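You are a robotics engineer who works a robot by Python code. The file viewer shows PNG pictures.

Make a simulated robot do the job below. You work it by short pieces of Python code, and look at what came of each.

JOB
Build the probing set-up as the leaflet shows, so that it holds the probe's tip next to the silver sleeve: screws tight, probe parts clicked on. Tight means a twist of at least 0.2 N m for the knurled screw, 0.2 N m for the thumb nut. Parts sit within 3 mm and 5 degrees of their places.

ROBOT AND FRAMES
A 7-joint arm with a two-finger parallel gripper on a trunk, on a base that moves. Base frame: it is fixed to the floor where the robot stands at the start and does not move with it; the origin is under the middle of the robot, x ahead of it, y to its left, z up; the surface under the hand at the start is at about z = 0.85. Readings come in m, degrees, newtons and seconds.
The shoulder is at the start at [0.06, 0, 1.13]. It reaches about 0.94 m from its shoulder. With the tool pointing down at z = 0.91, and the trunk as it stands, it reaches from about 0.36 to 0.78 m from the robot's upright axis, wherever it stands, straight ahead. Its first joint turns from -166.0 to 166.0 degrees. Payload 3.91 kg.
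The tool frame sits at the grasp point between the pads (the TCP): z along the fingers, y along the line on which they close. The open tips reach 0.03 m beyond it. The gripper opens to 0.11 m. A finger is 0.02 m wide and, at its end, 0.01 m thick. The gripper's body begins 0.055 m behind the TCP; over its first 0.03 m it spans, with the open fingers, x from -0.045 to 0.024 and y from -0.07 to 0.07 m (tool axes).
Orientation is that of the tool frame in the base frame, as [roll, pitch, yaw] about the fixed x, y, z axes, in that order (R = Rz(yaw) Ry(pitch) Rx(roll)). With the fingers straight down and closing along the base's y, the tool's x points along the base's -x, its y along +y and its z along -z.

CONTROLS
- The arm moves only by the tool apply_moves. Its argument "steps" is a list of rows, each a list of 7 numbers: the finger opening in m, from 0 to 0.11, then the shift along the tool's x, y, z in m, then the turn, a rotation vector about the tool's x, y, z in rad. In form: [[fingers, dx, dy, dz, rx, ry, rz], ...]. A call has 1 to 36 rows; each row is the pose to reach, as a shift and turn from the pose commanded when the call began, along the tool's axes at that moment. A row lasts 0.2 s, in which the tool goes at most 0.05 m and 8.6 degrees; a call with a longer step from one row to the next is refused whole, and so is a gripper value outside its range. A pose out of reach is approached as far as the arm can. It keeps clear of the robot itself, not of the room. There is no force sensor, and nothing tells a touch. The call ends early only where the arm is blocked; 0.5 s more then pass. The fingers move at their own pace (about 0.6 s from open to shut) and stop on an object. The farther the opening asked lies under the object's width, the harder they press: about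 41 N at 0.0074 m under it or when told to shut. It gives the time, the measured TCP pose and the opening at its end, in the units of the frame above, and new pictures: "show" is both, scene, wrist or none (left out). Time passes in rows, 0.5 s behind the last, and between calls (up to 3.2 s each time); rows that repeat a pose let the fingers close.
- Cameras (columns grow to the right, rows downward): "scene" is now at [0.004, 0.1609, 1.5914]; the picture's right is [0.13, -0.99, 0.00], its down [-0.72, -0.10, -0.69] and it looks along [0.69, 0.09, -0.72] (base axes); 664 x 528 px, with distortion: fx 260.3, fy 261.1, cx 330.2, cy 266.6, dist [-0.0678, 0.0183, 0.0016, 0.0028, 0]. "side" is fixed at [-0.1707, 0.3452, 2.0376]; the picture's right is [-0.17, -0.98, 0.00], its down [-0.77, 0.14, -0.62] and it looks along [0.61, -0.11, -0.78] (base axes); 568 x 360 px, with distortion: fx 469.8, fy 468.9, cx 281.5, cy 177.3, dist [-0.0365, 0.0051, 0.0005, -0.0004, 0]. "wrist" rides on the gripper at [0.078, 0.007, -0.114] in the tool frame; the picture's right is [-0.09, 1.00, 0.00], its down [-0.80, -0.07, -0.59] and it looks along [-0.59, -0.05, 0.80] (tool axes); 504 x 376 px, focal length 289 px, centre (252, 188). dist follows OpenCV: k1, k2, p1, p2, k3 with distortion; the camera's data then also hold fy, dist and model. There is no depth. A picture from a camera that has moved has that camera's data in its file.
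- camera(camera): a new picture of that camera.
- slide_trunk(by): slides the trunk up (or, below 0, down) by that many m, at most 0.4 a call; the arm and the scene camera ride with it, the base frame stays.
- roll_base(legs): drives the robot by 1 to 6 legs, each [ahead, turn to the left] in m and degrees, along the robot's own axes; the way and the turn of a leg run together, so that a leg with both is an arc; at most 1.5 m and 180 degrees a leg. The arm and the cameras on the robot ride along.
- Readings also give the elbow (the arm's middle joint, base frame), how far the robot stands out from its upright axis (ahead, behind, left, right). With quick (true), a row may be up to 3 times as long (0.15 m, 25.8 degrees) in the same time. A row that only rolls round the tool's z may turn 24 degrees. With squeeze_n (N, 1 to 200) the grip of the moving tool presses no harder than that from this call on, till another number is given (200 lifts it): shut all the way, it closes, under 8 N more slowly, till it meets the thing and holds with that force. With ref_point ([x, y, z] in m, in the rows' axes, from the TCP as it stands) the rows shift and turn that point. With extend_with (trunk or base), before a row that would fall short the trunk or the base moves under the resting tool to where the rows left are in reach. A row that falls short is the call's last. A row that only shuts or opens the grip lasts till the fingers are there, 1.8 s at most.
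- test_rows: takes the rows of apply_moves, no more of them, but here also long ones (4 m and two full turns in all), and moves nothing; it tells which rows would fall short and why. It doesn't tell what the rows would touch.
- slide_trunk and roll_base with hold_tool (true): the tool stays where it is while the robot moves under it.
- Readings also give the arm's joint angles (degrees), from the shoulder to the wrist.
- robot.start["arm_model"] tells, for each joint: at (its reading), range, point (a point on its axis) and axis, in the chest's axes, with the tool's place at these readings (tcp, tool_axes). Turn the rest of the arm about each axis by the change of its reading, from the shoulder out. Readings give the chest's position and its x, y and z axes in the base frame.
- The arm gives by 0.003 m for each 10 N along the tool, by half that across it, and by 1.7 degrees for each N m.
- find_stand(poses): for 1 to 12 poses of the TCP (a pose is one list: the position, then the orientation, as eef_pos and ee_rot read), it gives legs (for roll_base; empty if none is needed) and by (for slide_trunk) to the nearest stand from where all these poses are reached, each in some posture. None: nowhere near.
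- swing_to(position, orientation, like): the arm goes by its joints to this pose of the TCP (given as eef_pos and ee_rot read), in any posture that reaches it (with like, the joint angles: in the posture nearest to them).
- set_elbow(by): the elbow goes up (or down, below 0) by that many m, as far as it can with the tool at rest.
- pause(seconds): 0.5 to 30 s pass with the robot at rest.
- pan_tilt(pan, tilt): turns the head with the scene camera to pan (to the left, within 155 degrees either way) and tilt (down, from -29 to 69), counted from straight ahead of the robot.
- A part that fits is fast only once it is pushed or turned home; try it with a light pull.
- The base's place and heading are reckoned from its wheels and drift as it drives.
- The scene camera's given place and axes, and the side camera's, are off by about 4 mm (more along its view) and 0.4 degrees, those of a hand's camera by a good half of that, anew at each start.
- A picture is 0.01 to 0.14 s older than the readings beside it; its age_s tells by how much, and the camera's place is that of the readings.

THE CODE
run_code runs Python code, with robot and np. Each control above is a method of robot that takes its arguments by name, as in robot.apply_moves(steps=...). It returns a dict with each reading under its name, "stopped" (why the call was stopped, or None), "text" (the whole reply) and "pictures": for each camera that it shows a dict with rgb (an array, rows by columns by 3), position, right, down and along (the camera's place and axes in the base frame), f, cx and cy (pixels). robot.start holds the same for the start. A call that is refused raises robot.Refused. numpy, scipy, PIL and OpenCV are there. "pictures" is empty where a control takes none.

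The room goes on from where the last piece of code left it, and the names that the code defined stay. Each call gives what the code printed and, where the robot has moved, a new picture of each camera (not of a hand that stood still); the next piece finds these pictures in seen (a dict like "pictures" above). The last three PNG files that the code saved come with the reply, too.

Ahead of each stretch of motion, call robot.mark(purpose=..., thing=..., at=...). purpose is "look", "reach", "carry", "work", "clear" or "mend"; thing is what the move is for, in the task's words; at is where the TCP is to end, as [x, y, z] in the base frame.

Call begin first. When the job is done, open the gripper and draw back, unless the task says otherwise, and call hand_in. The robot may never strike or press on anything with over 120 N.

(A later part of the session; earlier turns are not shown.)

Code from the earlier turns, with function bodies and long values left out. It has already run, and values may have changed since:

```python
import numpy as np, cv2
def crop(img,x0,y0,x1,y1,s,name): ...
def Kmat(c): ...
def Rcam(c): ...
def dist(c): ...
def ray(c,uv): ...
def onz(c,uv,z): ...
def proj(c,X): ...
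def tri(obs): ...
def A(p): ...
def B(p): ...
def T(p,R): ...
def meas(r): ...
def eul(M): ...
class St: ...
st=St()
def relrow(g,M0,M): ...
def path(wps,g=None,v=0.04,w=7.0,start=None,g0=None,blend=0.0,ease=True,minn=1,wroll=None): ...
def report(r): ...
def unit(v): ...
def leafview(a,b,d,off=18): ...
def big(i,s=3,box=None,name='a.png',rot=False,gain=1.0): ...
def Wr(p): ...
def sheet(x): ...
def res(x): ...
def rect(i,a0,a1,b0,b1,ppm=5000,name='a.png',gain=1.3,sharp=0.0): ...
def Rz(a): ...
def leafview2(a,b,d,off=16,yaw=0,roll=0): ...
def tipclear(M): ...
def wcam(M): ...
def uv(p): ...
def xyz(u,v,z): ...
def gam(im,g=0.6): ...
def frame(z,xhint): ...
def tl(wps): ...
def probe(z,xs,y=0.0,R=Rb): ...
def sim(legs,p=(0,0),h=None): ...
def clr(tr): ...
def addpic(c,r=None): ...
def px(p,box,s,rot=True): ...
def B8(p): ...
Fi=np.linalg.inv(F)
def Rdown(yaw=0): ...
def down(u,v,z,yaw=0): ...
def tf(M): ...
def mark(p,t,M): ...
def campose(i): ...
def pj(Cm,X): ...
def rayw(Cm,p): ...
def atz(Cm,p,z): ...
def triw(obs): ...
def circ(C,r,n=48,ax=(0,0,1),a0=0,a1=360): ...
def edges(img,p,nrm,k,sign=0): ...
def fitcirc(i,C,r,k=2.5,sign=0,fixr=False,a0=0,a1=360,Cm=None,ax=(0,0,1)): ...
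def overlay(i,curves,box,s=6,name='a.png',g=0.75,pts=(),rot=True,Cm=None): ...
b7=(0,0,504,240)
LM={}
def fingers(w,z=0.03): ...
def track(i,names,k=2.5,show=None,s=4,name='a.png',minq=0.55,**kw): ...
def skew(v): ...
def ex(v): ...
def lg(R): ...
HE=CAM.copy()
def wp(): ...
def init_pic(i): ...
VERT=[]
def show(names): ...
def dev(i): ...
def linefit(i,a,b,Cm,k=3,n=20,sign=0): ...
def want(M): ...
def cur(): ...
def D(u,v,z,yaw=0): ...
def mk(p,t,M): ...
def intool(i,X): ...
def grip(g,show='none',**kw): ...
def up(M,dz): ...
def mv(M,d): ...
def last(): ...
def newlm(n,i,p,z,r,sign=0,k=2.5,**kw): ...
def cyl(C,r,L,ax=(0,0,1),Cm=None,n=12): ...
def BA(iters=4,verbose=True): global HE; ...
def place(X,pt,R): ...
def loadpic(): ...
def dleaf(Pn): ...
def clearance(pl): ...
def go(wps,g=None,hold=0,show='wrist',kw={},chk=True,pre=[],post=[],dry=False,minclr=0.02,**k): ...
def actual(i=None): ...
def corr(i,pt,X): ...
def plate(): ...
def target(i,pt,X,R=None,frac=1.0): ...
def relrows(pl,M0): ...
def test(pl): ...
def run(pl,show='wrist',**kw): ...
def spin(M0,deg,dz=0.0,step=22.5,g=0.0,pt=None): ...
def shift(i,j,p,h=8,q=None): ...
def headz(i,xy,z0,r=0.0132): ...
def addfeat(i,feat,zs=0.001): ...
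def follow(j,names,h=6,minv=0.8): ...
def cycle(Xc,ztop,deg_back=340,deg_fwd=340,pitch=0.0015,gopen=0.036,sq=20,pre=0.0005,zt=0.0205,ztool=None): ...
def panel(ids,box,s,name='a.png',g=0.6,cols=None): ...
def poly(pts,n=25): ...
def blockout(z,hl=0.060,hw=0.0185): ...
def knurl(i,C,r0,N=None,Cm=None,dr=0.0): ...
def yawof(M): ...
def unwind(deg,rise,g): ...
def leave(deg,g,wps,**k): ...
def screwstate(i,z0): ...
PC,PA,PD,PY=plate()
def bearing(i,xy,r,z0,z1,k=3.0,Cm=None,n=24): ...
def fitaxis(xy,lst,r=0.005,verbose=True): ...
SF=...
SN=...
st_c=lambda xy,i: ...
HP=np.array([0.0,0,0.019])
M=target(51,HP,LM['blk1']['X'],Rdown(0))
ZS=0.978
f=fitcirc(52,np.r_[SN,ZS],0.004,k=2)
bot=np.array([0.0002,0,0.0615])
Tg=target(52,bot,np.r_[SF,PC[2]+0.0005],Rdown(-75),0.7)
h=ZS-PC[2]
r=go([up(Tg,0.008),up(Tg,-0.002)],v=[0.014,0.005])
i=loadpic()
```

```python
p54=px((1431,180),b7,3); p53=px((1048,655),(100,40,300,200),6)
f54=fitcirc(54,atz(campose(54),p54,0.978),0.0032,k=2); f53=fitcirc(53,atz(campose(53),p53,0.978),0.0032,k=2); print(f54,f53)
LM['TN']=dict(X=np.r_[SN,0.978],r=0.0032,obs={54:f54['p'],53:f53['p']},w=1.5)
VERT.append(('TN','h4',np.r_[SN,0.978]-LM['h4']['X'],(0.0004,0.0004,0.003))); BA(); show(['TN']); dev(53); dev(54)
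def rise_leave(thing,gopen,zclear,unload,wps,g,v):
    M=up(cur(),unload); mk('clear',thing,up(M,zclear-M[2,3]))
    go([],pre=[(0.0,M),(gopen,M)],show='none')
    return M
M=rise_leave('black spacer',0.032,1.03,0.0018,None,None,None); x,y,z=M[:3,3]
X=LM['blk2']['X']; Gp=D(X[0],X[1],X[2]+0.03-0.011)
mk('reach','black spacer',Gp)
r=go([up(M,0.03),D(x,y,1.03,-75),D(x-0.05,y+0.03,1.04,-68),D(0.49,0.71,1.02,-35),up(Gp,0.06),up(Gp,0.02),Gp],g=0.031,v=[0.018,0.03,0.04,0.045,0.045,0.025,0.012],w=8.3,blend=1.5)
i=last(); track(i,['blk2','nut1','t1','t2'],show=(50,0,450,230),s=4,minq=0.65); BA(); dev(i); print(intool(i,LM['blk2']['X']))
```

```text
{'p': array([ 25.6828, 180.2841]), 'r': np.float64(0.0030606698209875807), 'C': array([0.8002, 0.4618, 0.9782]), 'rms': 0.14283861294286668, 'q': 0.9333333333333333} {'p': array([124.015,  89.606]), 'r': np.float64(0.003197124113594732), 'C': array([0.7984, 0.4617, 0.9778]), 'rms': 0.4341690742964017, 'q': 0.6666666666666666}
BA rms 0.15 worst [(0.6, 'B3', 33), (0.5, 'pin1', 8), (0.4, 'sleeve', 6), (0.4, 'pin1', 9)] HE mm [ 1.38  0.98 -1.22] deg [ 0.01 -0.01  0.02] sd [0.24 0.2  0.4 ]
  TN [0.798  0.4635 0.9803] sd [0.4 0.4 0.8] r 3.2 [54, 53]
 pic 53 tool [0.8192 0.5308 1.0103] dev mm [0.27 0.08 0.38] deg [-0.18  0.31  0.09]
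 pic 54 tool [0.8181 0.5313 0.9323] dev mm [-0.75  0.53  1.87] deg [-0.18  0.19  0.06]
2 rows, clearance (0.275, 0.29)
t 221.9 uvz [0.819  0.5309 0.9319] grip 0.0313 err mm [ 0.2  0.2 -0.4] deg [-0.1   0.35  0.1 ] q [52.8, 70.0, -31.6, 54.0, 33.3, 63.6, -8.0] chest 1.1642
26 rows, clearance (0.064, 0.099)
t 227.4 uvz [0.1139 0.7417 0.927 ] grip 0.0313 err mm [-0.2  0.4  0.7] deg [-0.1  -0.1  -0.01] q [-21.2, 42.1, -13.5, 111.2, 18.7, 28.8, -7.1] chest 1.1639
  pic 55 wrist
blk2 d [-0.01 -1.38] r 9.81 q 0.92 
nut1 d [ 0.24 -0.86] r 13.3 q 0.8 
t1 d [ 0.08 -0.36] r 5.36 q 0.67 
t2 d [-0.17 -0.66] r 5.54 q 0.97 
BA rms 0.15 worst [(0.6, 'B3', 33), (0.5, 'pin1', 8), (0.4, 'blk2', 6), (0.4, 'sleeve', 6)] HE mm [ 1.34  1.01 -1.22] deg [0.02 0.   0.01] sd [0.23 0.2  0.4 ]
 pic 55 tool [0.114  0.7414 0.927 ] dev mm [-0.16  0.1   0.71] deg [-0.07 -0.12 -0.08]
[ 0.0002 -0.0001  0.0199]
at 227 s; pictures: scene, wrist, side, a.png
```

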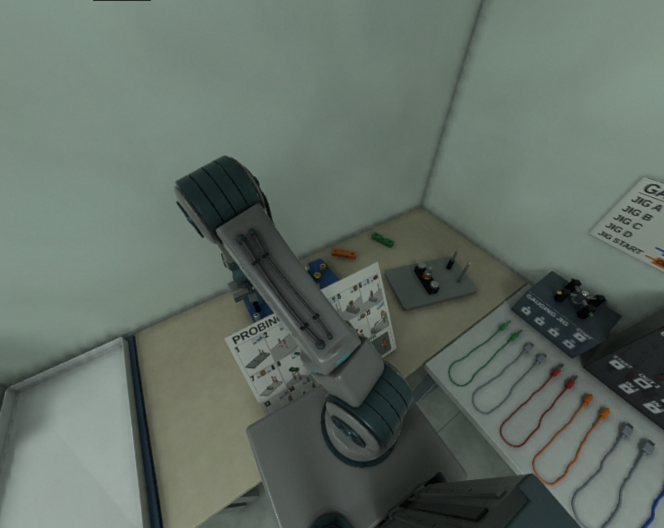

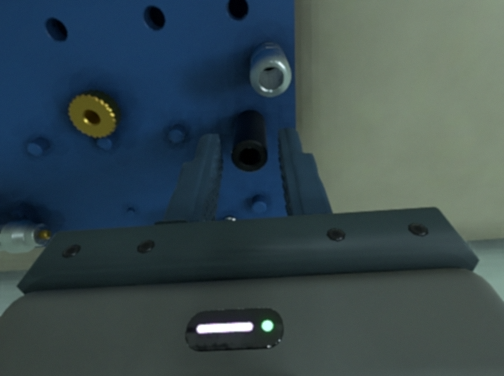

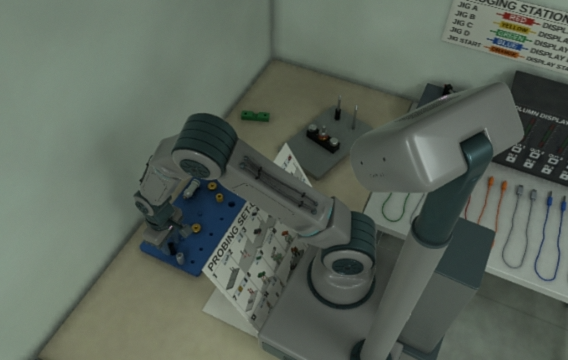

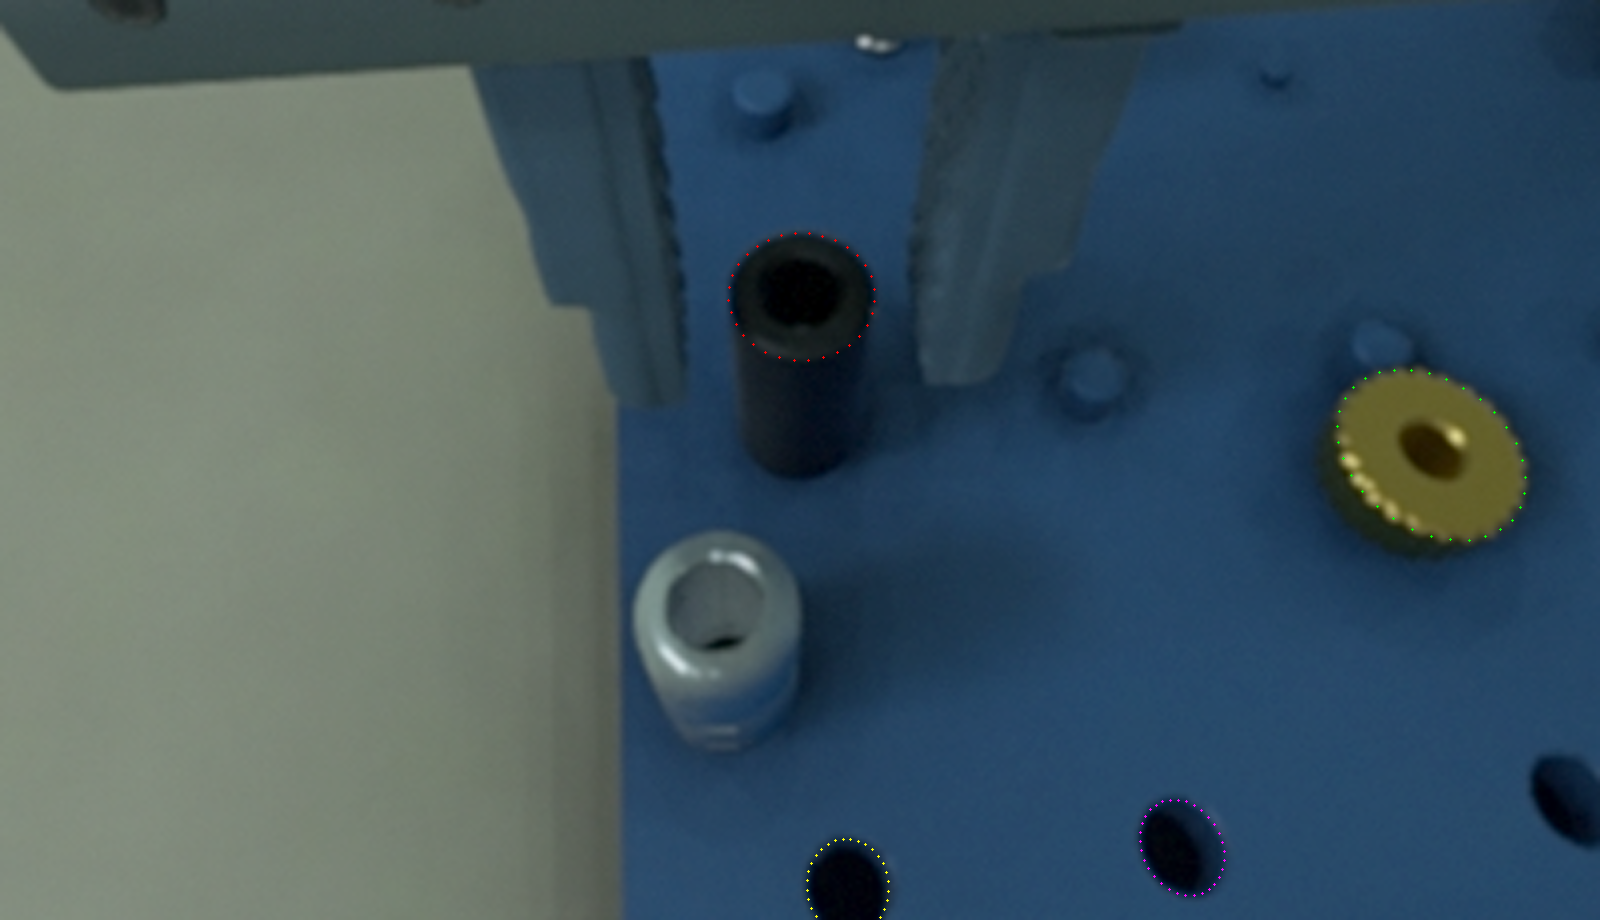

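```python
ZS=0.9803; SN=LM['TN']['X'][:2].copy()
HP=intool(55,LM['blk2']['X'])*[1,0,1]; M=cur(); bot=HP+[0,0,0.0425]
Tg=place(np.r_[SN,ZS+0.024],bot,Rdown(-105))
mk('carry','black spacer',place(np.r_[SN,0.871],bot,Rdown(-105)))
r=go([up(M,0.025),mv(M,[0.01,0,0.08]),D(0.49,0.71,1.04,-45),mv(Tg,[-0.03,0.02,0.008]),Tg],pre=[(0.0,M)],v=[0.015,0.03,0.045,0.045,0.02],w=8.3,blend=2)
i=last(); print('elbow',uv(r['elbow']))
f=fitcirc(i,HP,0.0098,Cm=HE); print(f['C'],f['r'],f['q'])
for nm,xy in (('far',SF),('near',SN)):
    b=bearing(i,xy,0.005,0.92 if nm=='far' else 0.885,0.955,k=2); print(nm,b[0],'offset mm',round((b[1]-b[0]@xy)*1000,2),round(b[2]*1000,2))
overlay(i,[st_c(SF,i),st_c(SN,i),circ(np.r_[SF,ZS],0.0032),circ(np.r_[SN,ZS],0.0032),circ(np.r_[SF,0.9133],0.0098)],(200,30,380,190),7,'a.png',g=0.7)
```

```text
25 rows, clearance (0.065, 0.099)
t 233.0 uvz [0.7975 0.4646 1.0663] grip 0.0185 err mm [-0.7  1.1 -0.4] deg [-0.15 -0.17 -0.01] q [49.5, 54.8, -42.4, 67.3, 35.7, 70.3, 12.5] chest 1.1639
  pic 56 wrist
elbow [0.4611 0.4566 1.3623]
[0.0002 0.     0.0199] 0.009666082395905556 0.6666666666666666
far [-0.3746  0.9272] offset mm -0.06 4.93
near [0.361  0.9326] offset mm 0.05 4.85
at 233 s; pictures: scene, wrist, side, a.png
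```

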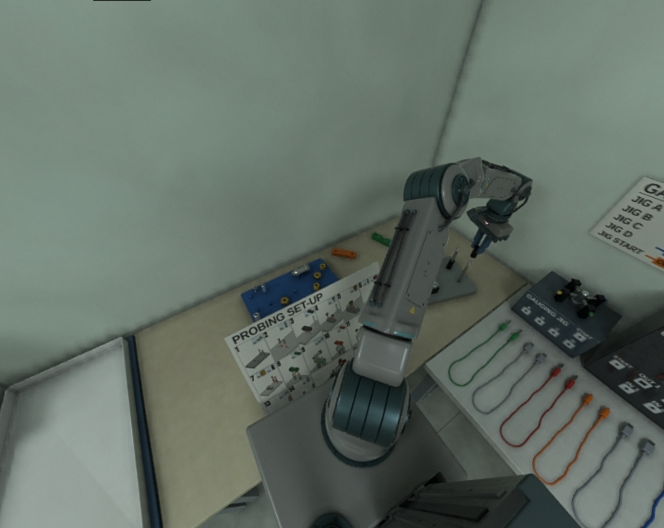

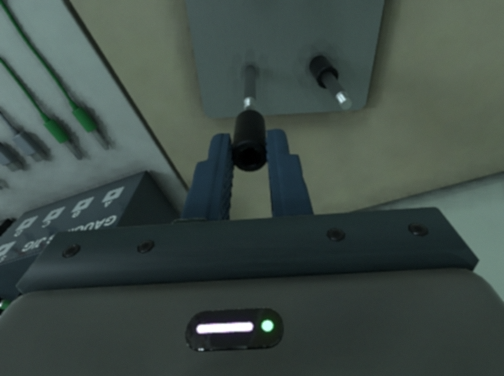

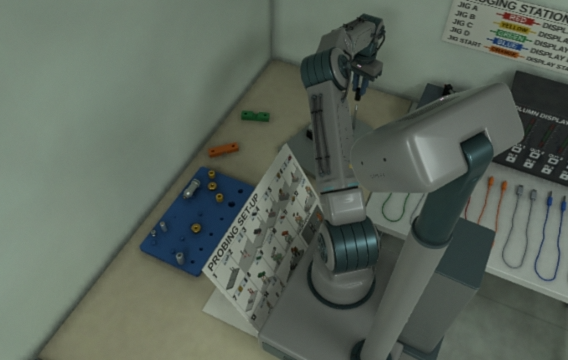

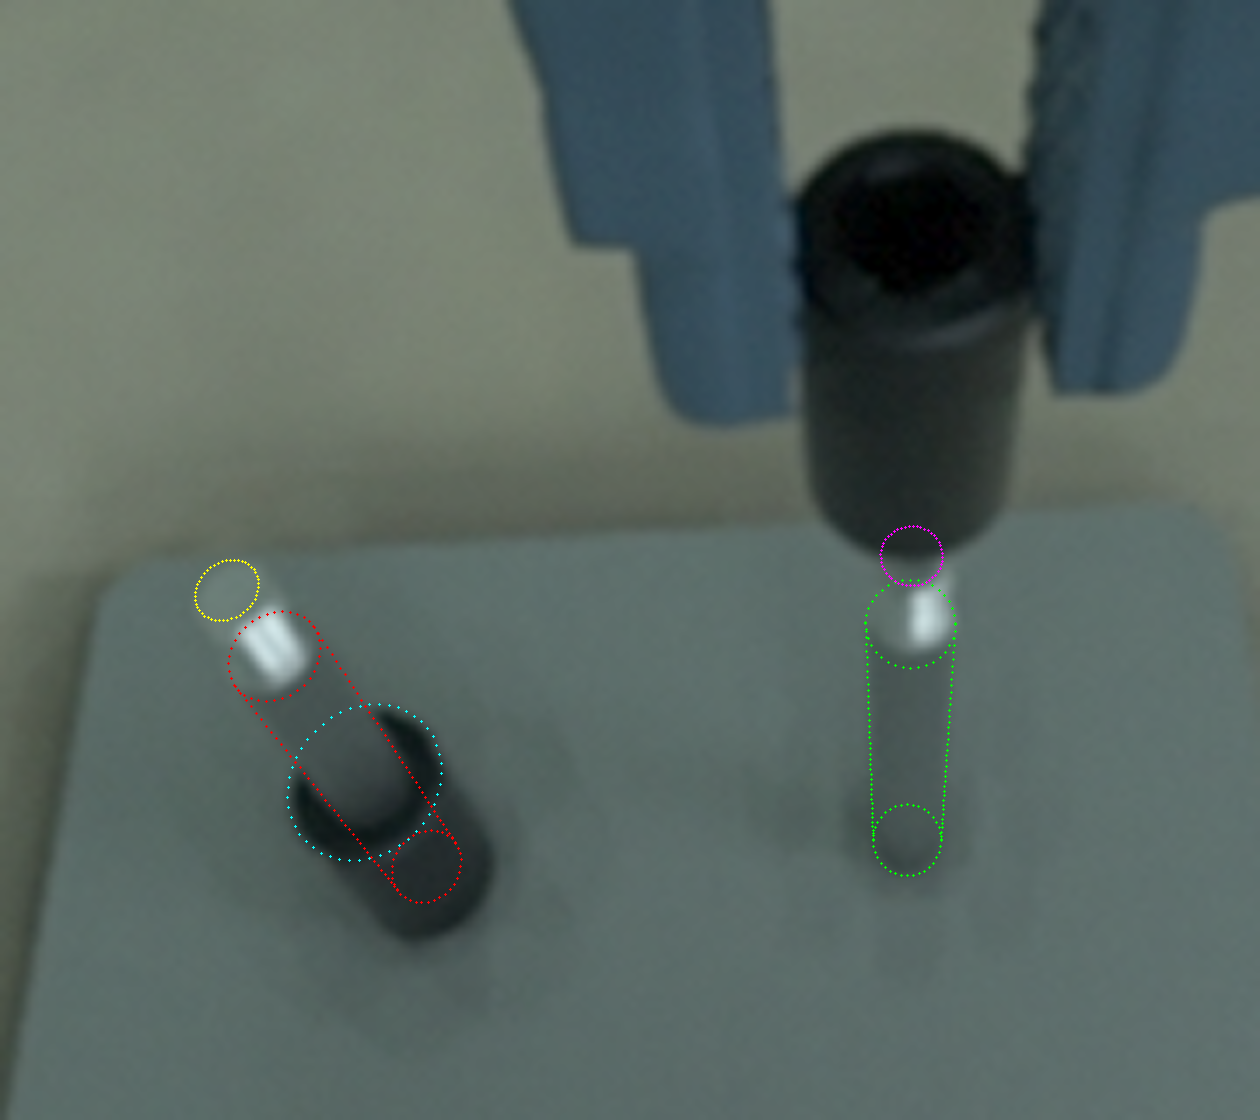

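```python
def thread(i,bot,xy,zend,yaw,press=0.002,entry=0.018,frac=0.7):
    Tg=target(i,bot,np.r_[xy,zend],Rdown(yaw),frac); h=ZS-zend
    r=go([up(Tg,h+0.005),up(Tg,h-entry)],v=[0.01,0.006],show='none')
    e=(Fi@meas(r))[2,3]-cur()[2,3]
    if e>0.003: raise RuntimeError('did not enter %.4f'%e)
    r=go([up(Tg,0.007),up(Tg,-press)],v=[0.014,0.005]); j=loadpic(); dev(j); return j
i=thread(56,HP+[0,0,0.0425],SN,PC[2]+0.0005,-105)
big(i,3,(0,0,504,240),rot=True,gain=1.4)
```

```text
8 rows, clearance (0.27, 0.363)
t 234.9 uvz [0.7994 0.4639 1.0239] grip 0.0185 err mm [ 0.8  0.8 -0.7] deg [-0.06  0.37 -0.02] q [49.7, 58.1, -41.9, 68.5, 38.2, 67.0, 10.9] chest 1.1635
10 rows, clearance (0.261, 0.363)
t 237.0 uvz [0.8001 0.4627 0.932 ] grip 0.0185 err mm [ 1.6 -0.4  0.6] deg [-0.08  0.27 -0.02] q [51.4, 65.1, -37.9, 69.4, 40.9, 58.8, 9.4] chest 1.1636
  pic 57 wrist
 pic 57 tool [0.7991 0.463  0.9329] dev mm [ 0.57 -0.12  1.51] deg [-0.04  0.25 -0.03]
at 237 s; pictures: scene, wrist, side, a.png
```

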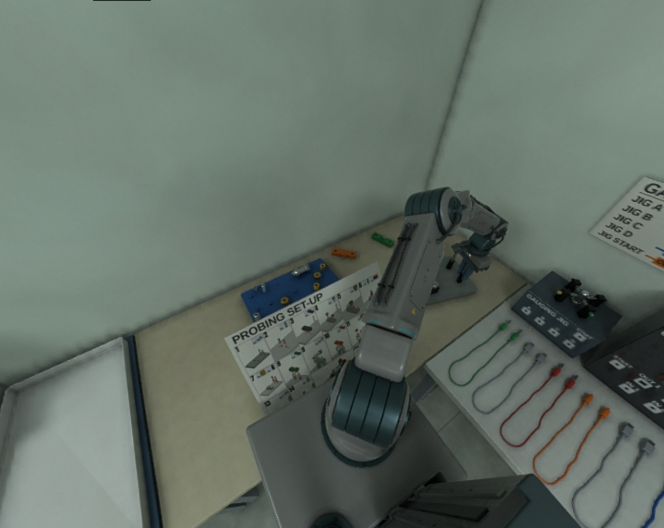

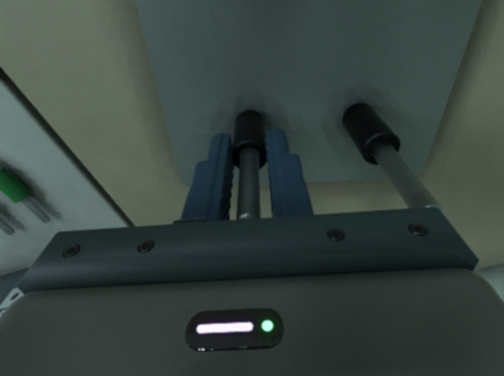

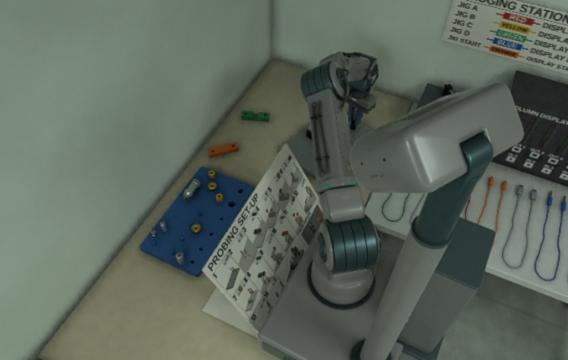

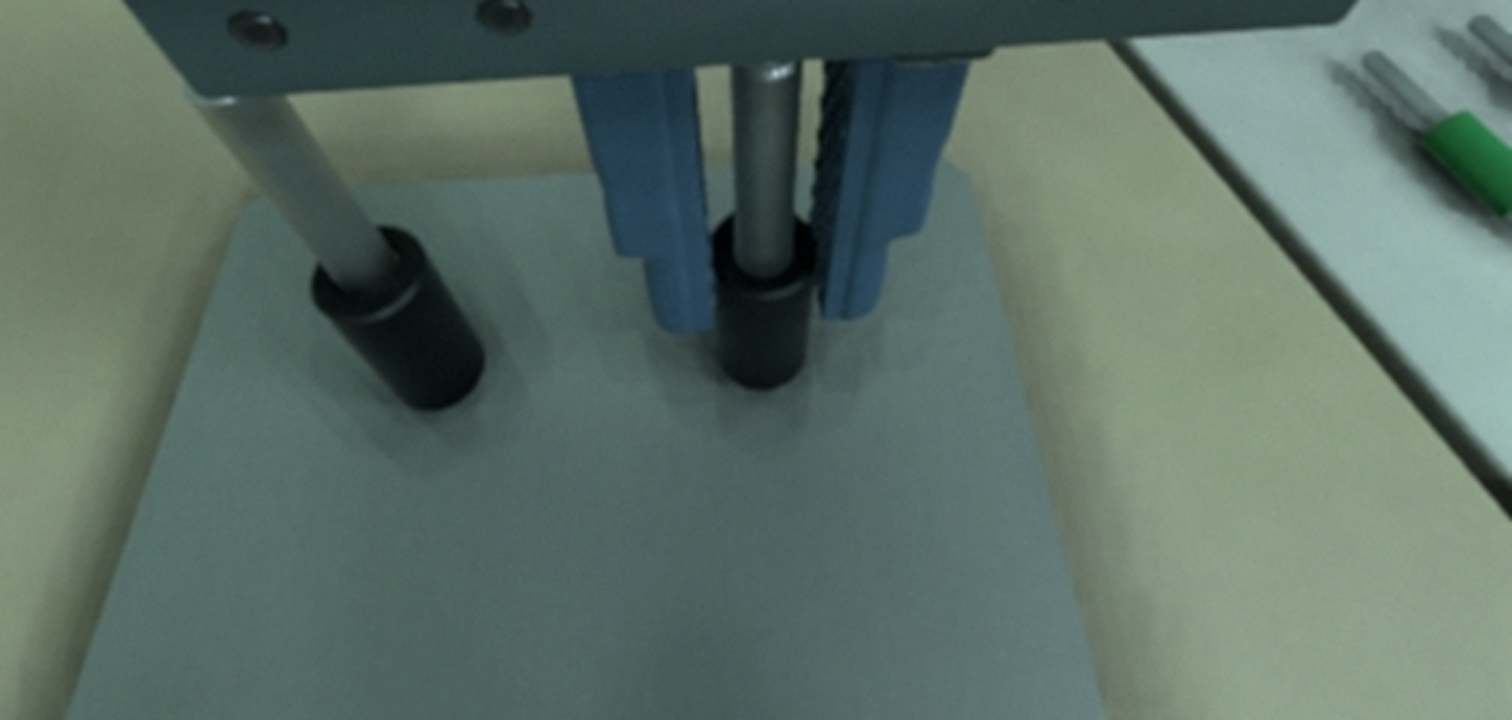

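```python
import inspect
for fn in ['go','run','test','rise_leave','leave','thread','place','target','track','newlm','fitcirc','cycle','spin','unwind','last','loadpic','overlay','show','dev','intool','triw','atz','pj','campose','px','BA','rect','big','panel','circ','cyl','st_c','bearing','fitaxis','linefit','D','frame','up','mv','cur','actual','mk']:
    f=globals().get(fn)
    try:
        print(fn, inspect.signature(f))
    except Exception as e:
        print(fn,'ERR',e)
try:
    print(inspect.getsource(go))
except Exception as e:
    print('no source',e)
for k,v in LM.items(): print(k, np.round(v,4) if not isinstance(v,dict) else {a:(np.round(b,4) if isinstance(b,np.ndarray) else b) for a,b in v.items() if a!='obs'})
print(np.round(cur(),4))
print(len(st['pics']) if isinstance(st,dict) else len(st.pics))
```

```text
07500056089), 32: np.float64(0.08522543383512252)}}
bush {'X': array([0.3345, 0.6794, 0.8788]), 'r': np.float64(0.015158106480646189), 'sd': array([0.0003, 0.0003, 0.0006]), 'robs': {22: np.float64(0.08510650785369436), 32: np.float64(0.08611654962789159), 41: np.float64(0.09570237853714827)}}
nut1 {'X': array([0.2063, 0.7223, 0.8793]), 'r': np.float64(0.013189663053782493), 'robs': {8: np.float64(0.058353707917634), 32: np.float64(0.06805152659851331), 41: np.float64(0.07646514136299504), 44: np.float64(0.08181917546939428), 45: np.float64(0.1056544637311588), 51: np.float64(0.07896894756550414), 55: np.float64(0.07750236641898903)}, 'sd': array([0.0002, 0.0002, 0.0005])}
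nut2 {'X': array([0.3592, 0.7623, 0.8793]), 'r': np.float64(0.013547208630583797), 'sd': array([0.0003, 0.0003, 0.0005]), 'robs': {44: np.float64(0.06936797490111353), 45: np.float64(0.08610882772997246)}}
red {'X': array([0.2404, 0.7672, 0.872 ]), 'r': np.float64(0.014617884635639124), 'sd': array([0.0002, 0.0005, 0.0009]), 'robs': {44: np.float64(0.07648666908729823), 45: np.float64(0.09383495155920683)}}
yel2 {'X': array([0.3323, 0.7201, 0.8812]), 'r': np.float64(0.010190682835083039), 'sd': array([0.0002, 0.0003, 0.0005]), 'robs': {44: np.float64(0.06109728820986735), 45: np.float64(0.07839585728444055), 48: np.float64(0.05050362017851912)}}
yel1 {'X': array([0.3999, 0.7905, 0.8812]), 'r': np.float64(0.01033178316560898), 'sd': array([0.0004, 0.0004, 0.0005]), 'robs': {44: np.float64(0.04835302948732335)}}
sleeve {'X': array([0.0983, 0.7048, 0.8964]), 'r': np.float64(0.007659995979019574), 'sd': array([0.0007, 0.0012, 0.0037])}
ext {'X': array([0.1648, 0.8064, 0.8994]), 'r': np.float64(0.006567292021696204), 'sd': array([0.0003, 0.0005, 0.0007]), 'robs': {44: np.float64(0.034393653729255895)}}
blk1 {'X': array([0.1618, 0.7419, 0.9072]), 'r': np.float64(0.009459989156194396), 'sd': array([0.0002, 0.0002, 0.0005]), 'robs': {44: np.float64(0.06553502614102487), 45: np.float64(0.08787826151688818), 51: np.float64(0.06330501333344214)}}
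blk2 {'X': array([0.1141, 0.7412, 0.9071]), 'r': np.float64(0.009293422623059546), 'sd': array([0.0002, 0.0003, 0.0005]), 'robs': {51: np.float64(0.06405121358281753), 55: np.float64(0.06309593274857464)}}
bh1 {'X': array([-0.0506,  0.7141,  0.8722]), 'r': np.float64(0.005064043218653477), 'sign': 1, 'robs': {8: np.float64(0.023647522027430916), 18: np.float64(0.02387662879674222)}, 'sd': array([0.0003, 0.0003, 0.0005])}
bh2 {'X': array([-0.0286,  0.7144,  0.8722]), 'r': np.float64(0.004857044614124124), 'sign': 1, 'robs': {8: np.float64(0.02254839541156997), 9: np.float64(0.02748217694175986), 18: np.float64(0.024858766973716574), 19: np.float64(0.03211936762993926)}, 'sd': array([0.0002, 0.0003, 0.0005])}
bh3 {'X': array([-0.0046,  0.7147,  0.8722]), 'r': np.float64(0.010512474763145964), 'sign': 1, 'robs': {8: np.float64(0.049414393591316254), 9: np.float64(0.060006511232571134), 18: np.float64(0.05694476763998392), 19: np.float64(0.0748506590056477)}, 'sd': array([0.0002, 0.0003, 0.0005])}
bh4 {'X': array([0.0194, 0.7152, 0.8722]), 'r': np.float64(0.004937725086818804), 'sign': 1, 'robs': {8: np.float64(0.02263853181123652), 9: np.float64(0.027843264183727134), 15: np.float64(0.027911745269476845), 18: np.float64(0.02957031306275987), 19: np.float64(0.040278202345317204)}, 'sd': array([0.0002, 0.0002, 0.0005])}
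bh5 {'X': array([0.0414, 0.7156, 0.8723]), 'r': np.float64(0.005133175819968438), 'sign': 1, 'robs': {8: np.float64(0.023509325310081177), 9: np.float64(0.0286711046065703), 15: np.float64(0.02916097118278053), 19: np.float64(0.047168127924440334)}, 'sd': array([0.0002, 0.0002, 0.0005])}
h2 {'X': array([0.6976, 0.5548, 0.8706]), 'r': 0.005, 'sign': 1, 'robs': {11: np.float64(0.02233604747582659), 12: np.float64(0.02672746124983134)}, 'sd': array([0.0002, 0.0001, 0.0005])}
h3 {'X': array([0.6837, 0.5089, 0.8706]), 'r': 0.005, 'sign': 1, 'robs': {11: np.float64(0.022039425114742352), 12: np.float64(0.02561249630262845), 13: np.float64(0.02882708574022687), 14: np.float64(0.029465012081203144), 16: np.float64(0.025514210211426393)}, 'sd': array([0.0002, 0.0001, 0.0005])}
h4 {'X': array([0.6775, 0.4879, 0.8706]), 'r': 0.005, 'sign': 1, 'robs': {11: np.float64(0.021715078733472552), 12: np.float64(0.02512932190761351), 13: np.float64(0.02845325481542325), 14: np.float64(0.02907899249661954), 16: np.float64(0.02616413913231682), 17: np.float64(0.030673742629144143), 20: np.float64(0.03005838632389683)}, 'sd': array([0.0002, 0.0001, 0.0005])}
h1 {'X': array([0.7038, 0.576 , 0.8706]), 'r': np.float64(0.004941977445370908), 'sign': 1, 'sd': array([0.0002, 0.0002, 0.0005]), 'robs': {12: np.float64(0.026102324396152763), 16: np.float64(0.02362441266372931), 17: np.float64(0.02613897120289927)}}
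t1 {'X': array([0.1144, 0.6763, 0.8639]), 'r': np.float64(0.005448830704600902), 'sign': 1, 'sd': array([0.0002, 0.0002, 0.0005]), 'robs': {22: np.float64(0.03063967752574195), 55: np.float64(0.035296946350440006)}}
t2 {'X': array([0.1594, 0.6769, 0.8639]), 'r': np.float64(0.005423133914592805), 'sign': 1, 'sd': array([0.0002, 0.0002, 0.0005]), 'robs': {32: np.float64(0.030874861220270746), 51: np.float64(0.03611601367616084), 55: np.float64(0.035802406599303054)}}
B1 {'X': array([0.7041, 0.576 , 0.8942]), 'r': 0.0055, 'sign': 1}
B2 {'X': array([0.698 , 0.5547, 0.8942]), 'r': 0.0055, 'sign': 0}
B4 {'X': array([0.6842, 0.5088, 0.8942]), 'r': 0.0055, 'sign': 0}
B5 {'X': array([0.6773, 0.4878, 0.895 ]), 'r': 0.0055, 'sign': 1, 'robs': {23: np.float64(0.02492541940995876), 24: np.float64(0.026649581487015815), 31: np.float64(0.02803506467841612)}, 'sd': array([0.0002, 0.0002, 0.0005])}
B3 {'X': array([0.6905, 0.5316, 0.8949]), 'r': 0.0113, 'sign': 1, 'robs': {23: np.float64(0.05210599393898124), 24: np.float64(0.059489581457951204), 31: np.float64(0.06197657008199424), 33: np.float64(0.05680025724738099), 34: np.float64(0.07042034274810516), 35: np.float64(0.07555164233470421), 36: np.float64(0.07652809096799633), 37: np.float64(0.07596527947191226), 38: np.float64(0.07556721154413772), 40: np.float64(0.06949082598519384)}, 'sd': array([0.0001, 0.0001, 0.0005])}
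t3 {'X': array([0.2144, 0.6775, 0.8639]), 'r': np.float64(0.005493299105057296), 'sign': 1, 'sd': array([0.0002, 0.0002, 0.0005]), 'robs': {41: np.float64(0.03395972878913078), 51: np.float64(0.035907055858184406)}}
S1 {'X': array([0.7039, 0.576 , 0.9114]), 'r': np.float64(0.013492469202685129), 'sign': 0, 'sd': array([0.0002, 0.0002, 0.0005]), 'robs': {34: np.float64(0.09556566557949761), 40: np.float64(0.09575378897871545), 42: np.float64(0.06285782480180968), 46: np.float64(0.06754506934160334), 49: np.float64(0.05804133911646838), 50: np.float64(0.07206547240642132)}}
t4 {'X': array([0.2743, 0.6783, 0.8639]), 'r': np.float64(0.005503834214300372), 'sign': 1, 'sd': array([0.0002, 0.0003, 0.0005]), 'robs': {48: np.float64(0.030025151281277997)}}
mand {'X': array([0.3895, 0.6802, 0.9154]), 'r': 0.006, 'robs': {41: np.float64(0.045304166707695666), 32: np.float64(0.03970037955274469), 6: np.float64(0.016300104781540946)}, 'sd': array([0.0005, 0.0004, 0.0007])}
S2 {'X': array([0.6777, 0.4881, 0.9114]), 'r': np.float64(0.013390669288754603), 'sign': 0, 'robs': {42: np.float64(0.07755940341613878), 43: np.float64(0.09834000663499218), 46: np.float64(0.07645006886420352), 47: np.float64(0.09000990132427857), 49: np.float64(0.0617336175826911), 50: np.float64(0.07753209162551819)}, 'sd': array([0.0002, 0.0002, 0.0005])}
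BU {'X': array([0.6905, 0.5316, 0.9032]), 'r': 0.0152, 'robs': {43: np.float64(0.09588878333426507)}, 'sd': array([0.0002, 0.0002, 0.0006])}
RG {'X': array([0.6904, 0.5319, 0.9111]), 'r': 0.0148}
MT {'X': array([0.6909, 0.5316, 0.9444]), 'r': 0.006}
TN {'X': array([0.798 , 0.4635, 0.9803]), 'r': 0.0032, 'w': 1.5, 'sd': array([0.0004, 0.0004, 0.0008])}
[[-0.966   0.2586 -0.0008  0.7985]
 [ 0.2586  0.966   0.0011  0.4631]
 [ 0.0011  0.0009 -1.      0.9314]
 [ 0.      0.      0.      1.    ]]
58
at 237 s; pictures: none, as the robot has not moved
```

```python
import dis,io
def ds(f):
    out=[]
    for ins in dis.get_instructions(f):
        if ins.opname in('RESUME','PUSH_NULL','PRECALL','CACHE','POP_TOP','KW_NAMES'): 
            if ins.opname=='POP_TOP': out.append(';')
            continue
        if ins.opname.startswith('LOAD'): out.append(str(ins.argrepr).replace('NULL + ','').replace('NULL|self + ','').replace(' + NULL','')[:40])
        elif ins.opname.startswith('STORE'): out.append('=>'+str(ins.argrepr)+';')
        elif ins.opname=='BINARY_OP': out.append(ins.argrepr)
        elif ins.opname.startswith('CALL'): out.append('call%s'%ins.arg)
        else: out.append(ins.opname.lower()[:12]+(str(ins.argrepr) if ins.argrepr else ''))
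    print(f.__name__,':',' '.join(out))
for f in [rise_leave,thread,go,target,place,path]: ds(f); print()
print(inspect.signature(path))
```

```text
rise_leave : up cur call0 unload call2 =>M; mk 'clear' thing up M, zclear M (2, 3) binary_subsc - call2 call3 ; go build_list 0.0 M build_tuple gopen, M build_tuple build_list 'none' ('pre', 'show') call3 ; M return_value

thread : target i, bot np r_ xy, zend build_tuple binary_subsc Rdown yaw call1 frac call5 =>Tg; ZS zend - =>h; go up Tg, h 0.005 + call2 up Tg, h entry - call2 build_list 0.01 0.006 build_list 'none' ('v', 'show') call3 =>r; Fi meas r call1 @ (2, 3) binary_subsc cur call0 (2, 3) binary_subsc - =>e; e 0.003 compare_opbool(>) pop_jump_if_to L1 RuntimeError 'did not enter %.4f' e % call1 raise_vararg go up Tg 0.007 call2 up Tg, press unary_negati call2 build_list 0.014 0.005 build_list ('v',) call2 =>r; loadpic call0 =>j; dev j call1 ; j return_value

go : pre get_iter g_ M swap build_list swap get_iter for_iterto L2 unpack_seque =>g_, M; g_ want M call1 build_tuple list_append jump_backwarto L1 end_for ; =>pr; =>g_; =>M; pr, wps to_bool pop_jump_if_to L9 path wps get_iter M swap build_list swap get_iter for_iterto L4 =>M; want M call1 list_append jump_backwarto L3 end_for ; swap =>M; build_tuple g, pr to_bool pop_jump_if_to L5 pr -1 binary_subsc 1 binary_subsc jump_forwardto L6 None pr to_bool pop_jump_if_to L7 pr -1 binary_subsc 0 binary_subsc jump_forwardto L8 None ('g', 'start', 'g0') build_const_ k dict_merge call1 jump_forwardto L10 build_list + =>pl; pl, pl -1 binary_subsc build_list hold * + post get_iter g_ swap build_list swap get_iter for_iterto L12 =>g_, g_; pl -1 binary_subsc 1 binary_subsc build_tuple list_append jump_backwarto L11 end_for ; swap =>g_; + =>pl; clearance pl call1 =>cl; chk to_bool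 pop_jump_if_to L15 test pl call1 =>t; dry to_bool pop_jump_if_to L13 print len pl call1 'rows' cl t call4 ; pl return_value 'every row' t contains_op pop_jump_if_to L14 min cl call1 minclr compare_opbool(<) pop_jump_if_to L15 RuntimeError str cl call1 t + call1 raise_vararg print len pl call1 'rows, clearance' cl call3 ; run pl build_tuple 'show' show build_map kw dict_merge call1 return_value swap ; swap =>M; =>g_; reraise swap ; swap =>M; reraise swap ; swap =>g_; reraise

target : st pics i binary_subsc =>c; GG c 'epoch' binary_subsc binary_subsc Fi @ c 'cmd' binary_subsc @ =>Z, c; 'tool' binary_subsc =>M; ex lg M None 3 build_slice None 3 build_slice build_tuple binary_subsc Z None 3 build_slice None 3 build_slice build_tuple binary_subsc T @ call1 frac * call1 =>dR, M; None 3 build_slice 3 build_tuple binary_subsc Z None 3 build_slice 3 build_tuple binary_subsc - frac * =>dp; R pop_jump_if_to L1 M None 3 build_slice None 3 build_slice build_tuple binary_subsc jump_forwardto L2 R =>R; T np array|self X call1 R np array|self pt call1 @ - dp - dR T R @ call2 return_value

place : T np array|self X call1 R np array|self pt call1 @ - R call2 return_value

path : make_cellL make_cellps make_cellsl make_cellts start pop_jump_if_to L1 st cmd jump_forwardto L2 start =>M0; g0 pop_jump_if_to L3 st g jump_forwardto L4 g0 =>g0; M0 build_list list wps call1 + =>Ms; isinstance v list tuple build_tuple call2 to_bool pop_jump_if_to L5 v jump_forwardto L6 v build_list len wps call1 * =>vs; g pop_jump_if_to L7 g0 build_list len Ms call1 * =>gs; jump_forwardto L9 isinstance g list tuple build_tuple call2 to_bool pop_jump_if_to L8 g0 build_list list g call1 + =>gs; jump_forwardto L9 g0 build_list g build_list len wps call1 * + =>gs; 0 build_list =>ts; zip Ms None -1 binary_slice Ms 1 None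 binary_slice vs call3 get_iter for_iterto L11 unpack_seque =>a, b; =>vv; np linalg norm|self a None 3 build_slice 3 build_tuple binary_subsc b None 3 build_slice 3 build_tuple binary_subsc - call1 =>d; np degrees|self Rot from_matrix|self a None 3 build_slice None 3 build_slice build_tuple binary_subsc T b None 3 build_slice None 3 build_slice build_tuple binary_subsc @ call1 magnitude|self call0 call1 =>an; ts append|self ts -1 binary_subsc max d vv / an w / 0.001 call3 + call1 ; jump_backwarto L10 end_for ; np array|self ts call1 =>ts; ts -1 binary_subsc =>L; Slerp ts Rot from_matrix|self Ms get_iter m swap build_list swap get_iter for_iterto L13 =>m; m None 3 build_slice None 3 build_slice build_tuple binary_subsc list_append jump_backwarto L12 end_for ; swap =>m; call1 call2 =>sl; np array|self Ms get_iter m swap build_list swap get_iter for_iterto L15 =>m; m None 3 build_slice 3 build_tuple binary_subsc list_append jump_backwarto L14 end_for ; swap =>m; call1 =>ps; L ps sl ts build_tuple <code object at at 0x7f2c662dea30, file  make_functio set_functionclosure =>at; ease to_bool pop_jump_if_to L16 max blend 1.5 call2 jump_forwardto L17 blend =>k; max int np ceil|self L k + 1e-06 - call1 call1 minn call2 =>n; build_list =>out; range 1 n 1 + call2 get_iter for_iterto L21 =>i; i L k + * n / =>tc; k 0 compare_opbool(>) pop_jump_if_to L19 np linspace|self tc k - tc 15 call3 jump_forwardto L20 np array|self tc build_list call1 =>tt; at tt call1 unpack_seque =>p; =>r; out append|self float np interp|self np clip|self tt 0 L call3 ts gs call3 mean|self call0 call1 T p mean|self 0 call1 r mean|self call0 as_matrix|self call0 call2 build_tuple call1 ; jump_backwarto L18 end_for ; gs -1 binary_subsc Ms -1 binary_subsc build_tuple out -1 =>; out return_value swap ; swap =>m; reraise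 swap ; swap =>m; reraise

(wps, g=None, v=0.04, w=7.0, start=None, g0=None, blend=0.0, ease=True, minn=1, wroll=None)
at 237 s; pictures: none, as the robot has not moved
```

```python
big(44,s=3,name='a.png',rot=True)
big(55,s=3,name='b.png',rot=True)
for i in (44,45,48,51,52,53,54,55,56,57):
    M=st.pics[i]['tool']; print(i,np.round(M[:3,3],4),round(yawof(M),1))
```

```text
44 [0.2406 0.7678 0.943 ] -0.3
45 [0.2401 0.7677 0.8966] 0.0
48 [0.3893 0.6802 0.9297] -0.2
51 [0.1626 0.7421 0.9262] -0.1
52 [0.8186 0.5309 1.0657] -75.0
53 [0.8192 0.5308 1.0103] -74.9
54 [0.8181 0.5313 0.9323] -75.0
55 [0.114  0.7414 0.927 ] -0.1
56 [0.7977 0.4641 1.0668] 255.0
57 [0.7991 0.463  0.9329] 255.0
at 237 s; pictures: a.png, b.png
```

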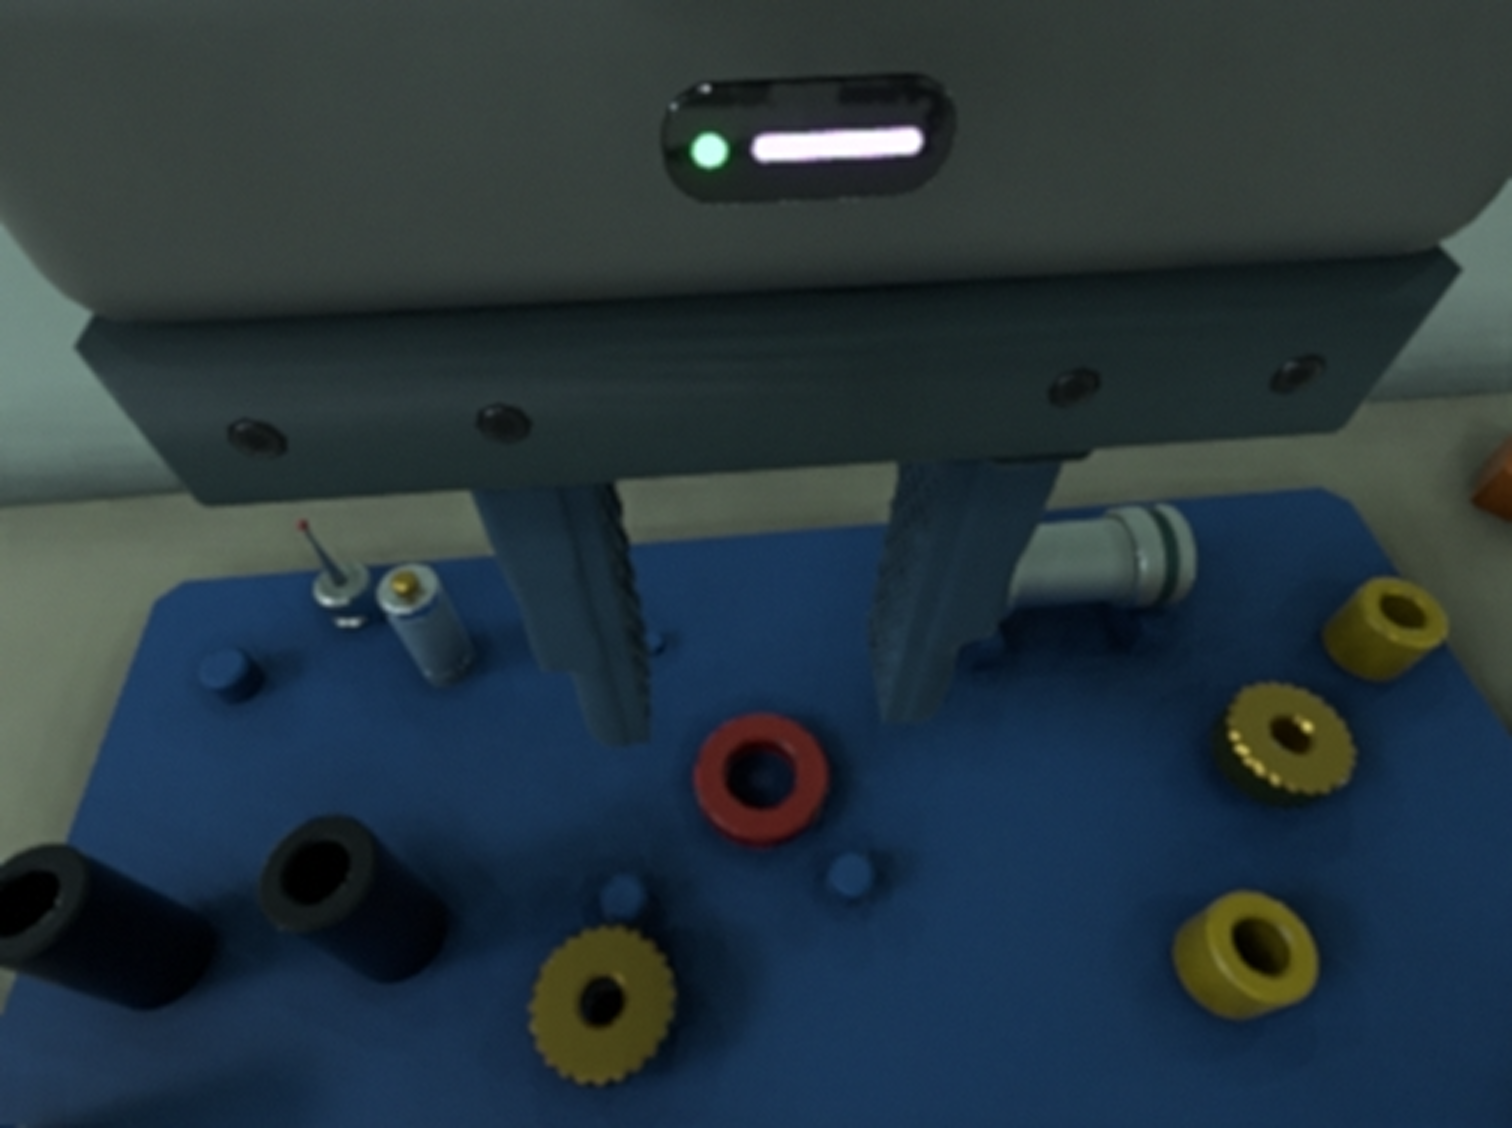

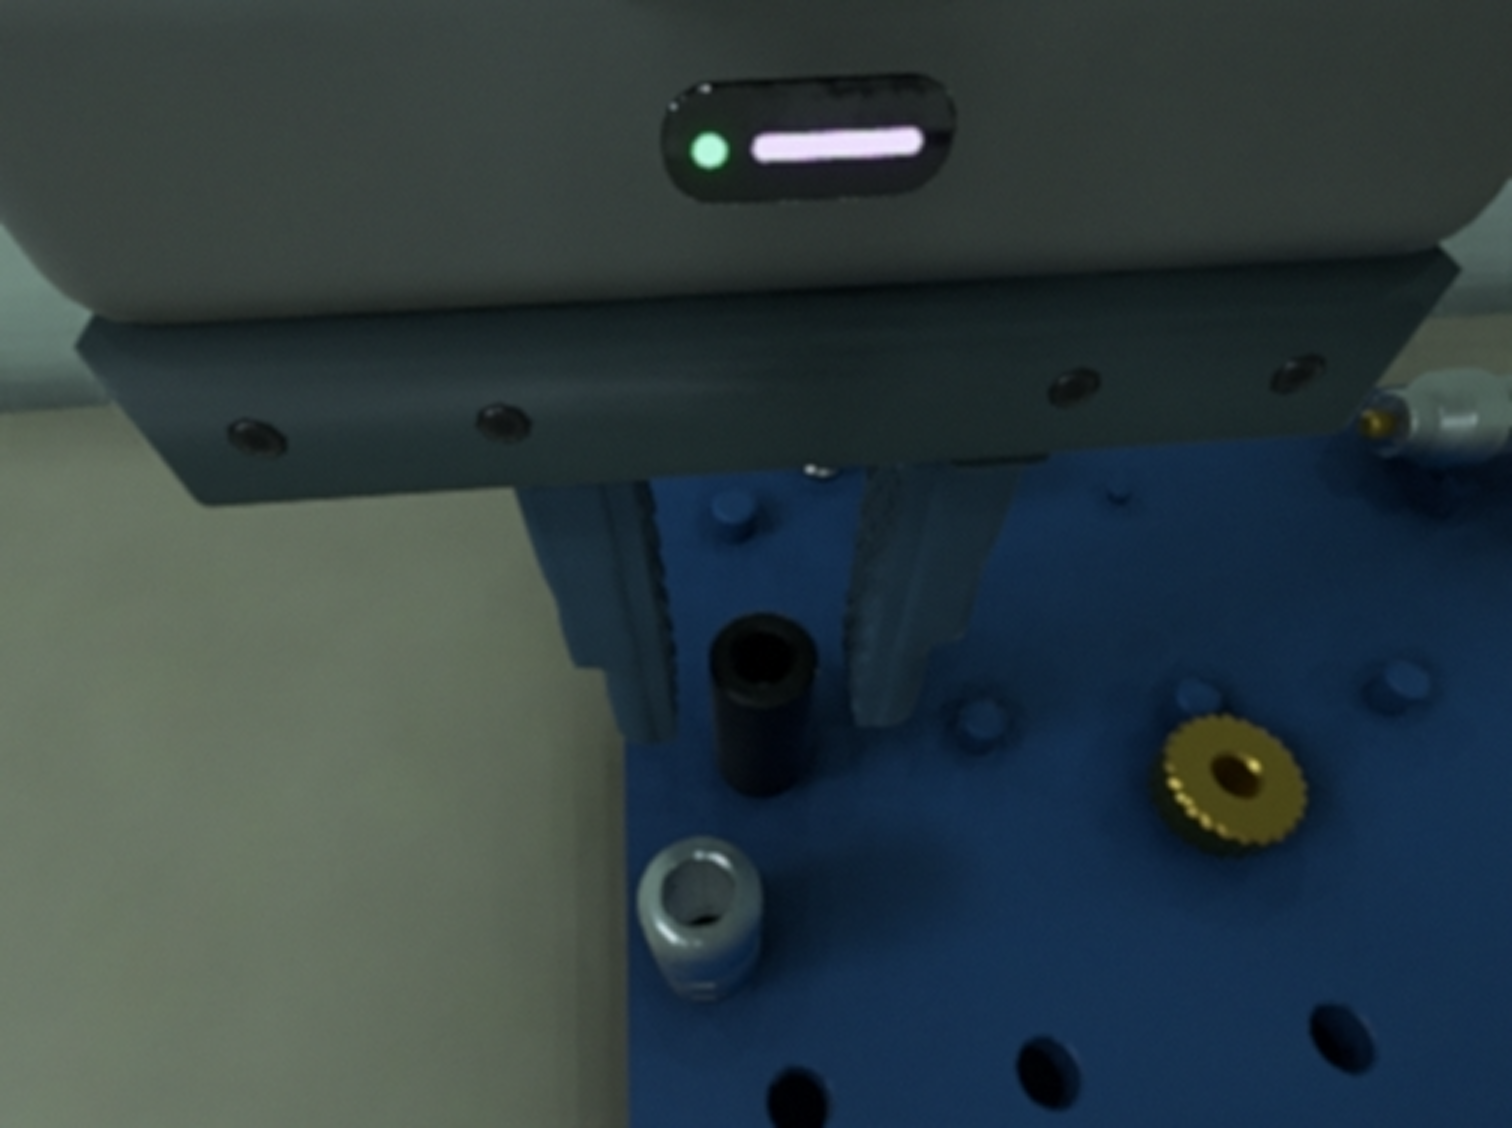

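```python
Cm=campose(44)
for p in [(1195,555),(1165,555),(1130,555),(1020,565)]:
    print(p,np.round(atz(Cm,px(p,(0,0,504,376),3),0.88),4))
Y2=LM['yel2']['X']
G=D(Y2[0],Y2[1],0.8985,0)
M=up(cur(),0.0015)
wps=[up(M,1.035-M[2,3]),D(0.62,0.62,1.04,-60),D(0.49,0.71,1.01,-28),D(Y2[0],Y2[1],0.955,0),G]
pl=go(wps,g=0.032,v=[0.035,0.045,0.045,0.045,0.02],w=8.3,blend=1.5,dry=True)
```

```text
(1195, 555) [0.3572 0.8127 0.88  ]
(1165, 555) [0.3495 0.8134 0.88  ]
(1130, 555) [0.3406 0.8142 0.88  ]
(1020, 565) [0.3115 0.8137 0.88  ]
21 rows (0.063, 0.119) every row is in reach
at 237 s; pictures: scene, wrist, side
```

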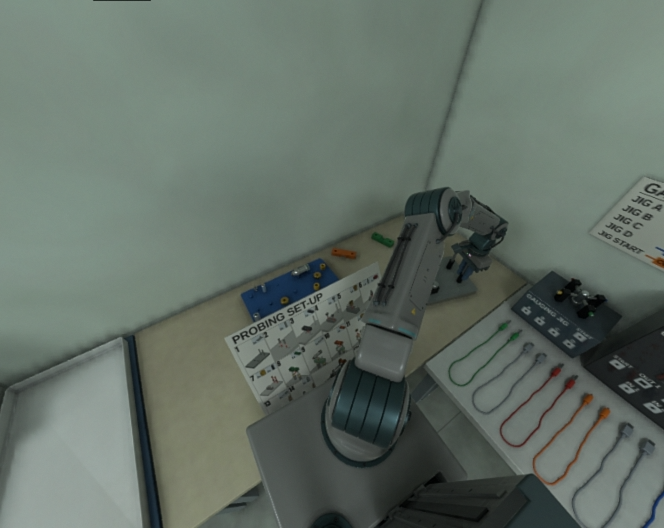

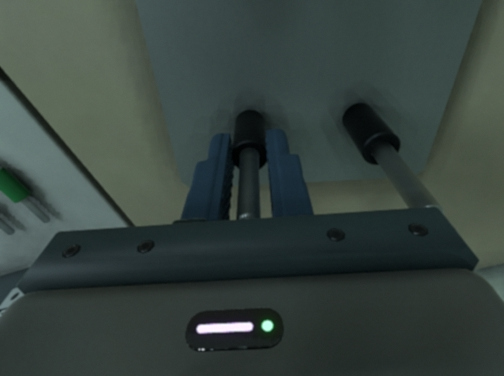

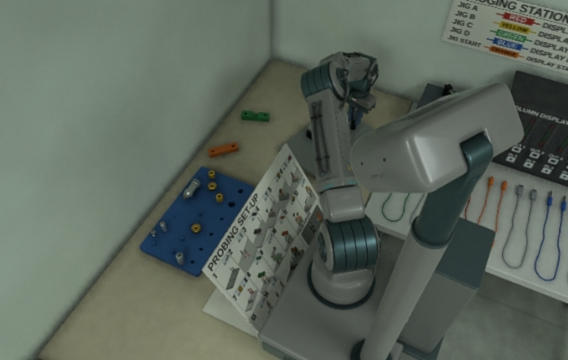

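```python
M=rise_leave('black spacer',0.032,1.035,0.0015,None,None,None)
wps=[up(M,1.038-M[2,3]),D(0.62,0.62,1.04,-60),D(0.49,0.71,1.01,-28),D(Y2[0],Y2[1],0.955,0),G]
mk('reach','yellow spacer',G)
r=go(wps,g=0.032,v=[0.035,0.045,0.045,0.045,0.018],w=8.3,blend=1.5)
i=last(); print(i)
track(i,['yel2','nut2','yel1','t4','nut1'],show=(100,0,404,230),s=4)
BA(); dev(i); show(['yel2','yel1']); print(intool(i,LM['yel2']['X']))
```

```text
2 rows, clearance (0.261, 0.363)
t 237.7 uvz [0.8003 0.4627 0.9317] grip 0.0319 err mm [ 1.7 -0.4 -1.2] deg [-0.06  0.37 -0.02] q [51.4, 65.1, -37.9, 69.4, 40.9, 58.8, 9.4] chest 1.1634
21 rows, clearance (0.063, 0.12)
t 242.4 uvz [0.3316 0.7191 0.8974] grip 0.0319 err mm [-0.7 -0.9 -1.1] deg [-0.   -0.1  -0.01] q [6.6, 45.3, -12.4, 111.5, 20.9, 25.2, -36.1] chest 1.1638
  pic 58 wrist
58
yel2 d [0.54 0.1 ] r 10.2 q 0.7 
nut2 d [ 0.01 -0.64] r 13.41 q 0.45 REJ
yel1 d [1.15 0.57] r 9.55 q 0.58 
t4 d [0.81 0.21] r 5.6 q 0.98 
nut1 d [0.72 0.16] r 13.42 q 0.58 
BA rms 0.15 worst [(0.6, 'B3', 33), (0.5, 'pin1', 8), (0.4, 'blk2', 6), (0.4, 'sleeve', 6)] HE mm [ 1.27  0.94 -1.23] deg [0.   0.03 0.  ] sd [0.23 0.19 0.4 ]
 pic 58 tool [0.3324 0.7198 0.8983] dev mm [ 0.15 -0.3  -0.18] deg [-0.   -0.09 -0.03]
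  yel2 [0.3323 0.7201 0.8812] sd [0.2 0.3 0.5] r 10.2 [6, 7, 44, 45, 48, 58]
  yel1 [0.3996 0.7906 0.8812] sd [0.3 0.4 0.5] r 10.3 [6, 7, 44, 58]
[-0.0003  0.0002  0.0171]
at 242 s; pictures: scene, wrist, side, a.png
```

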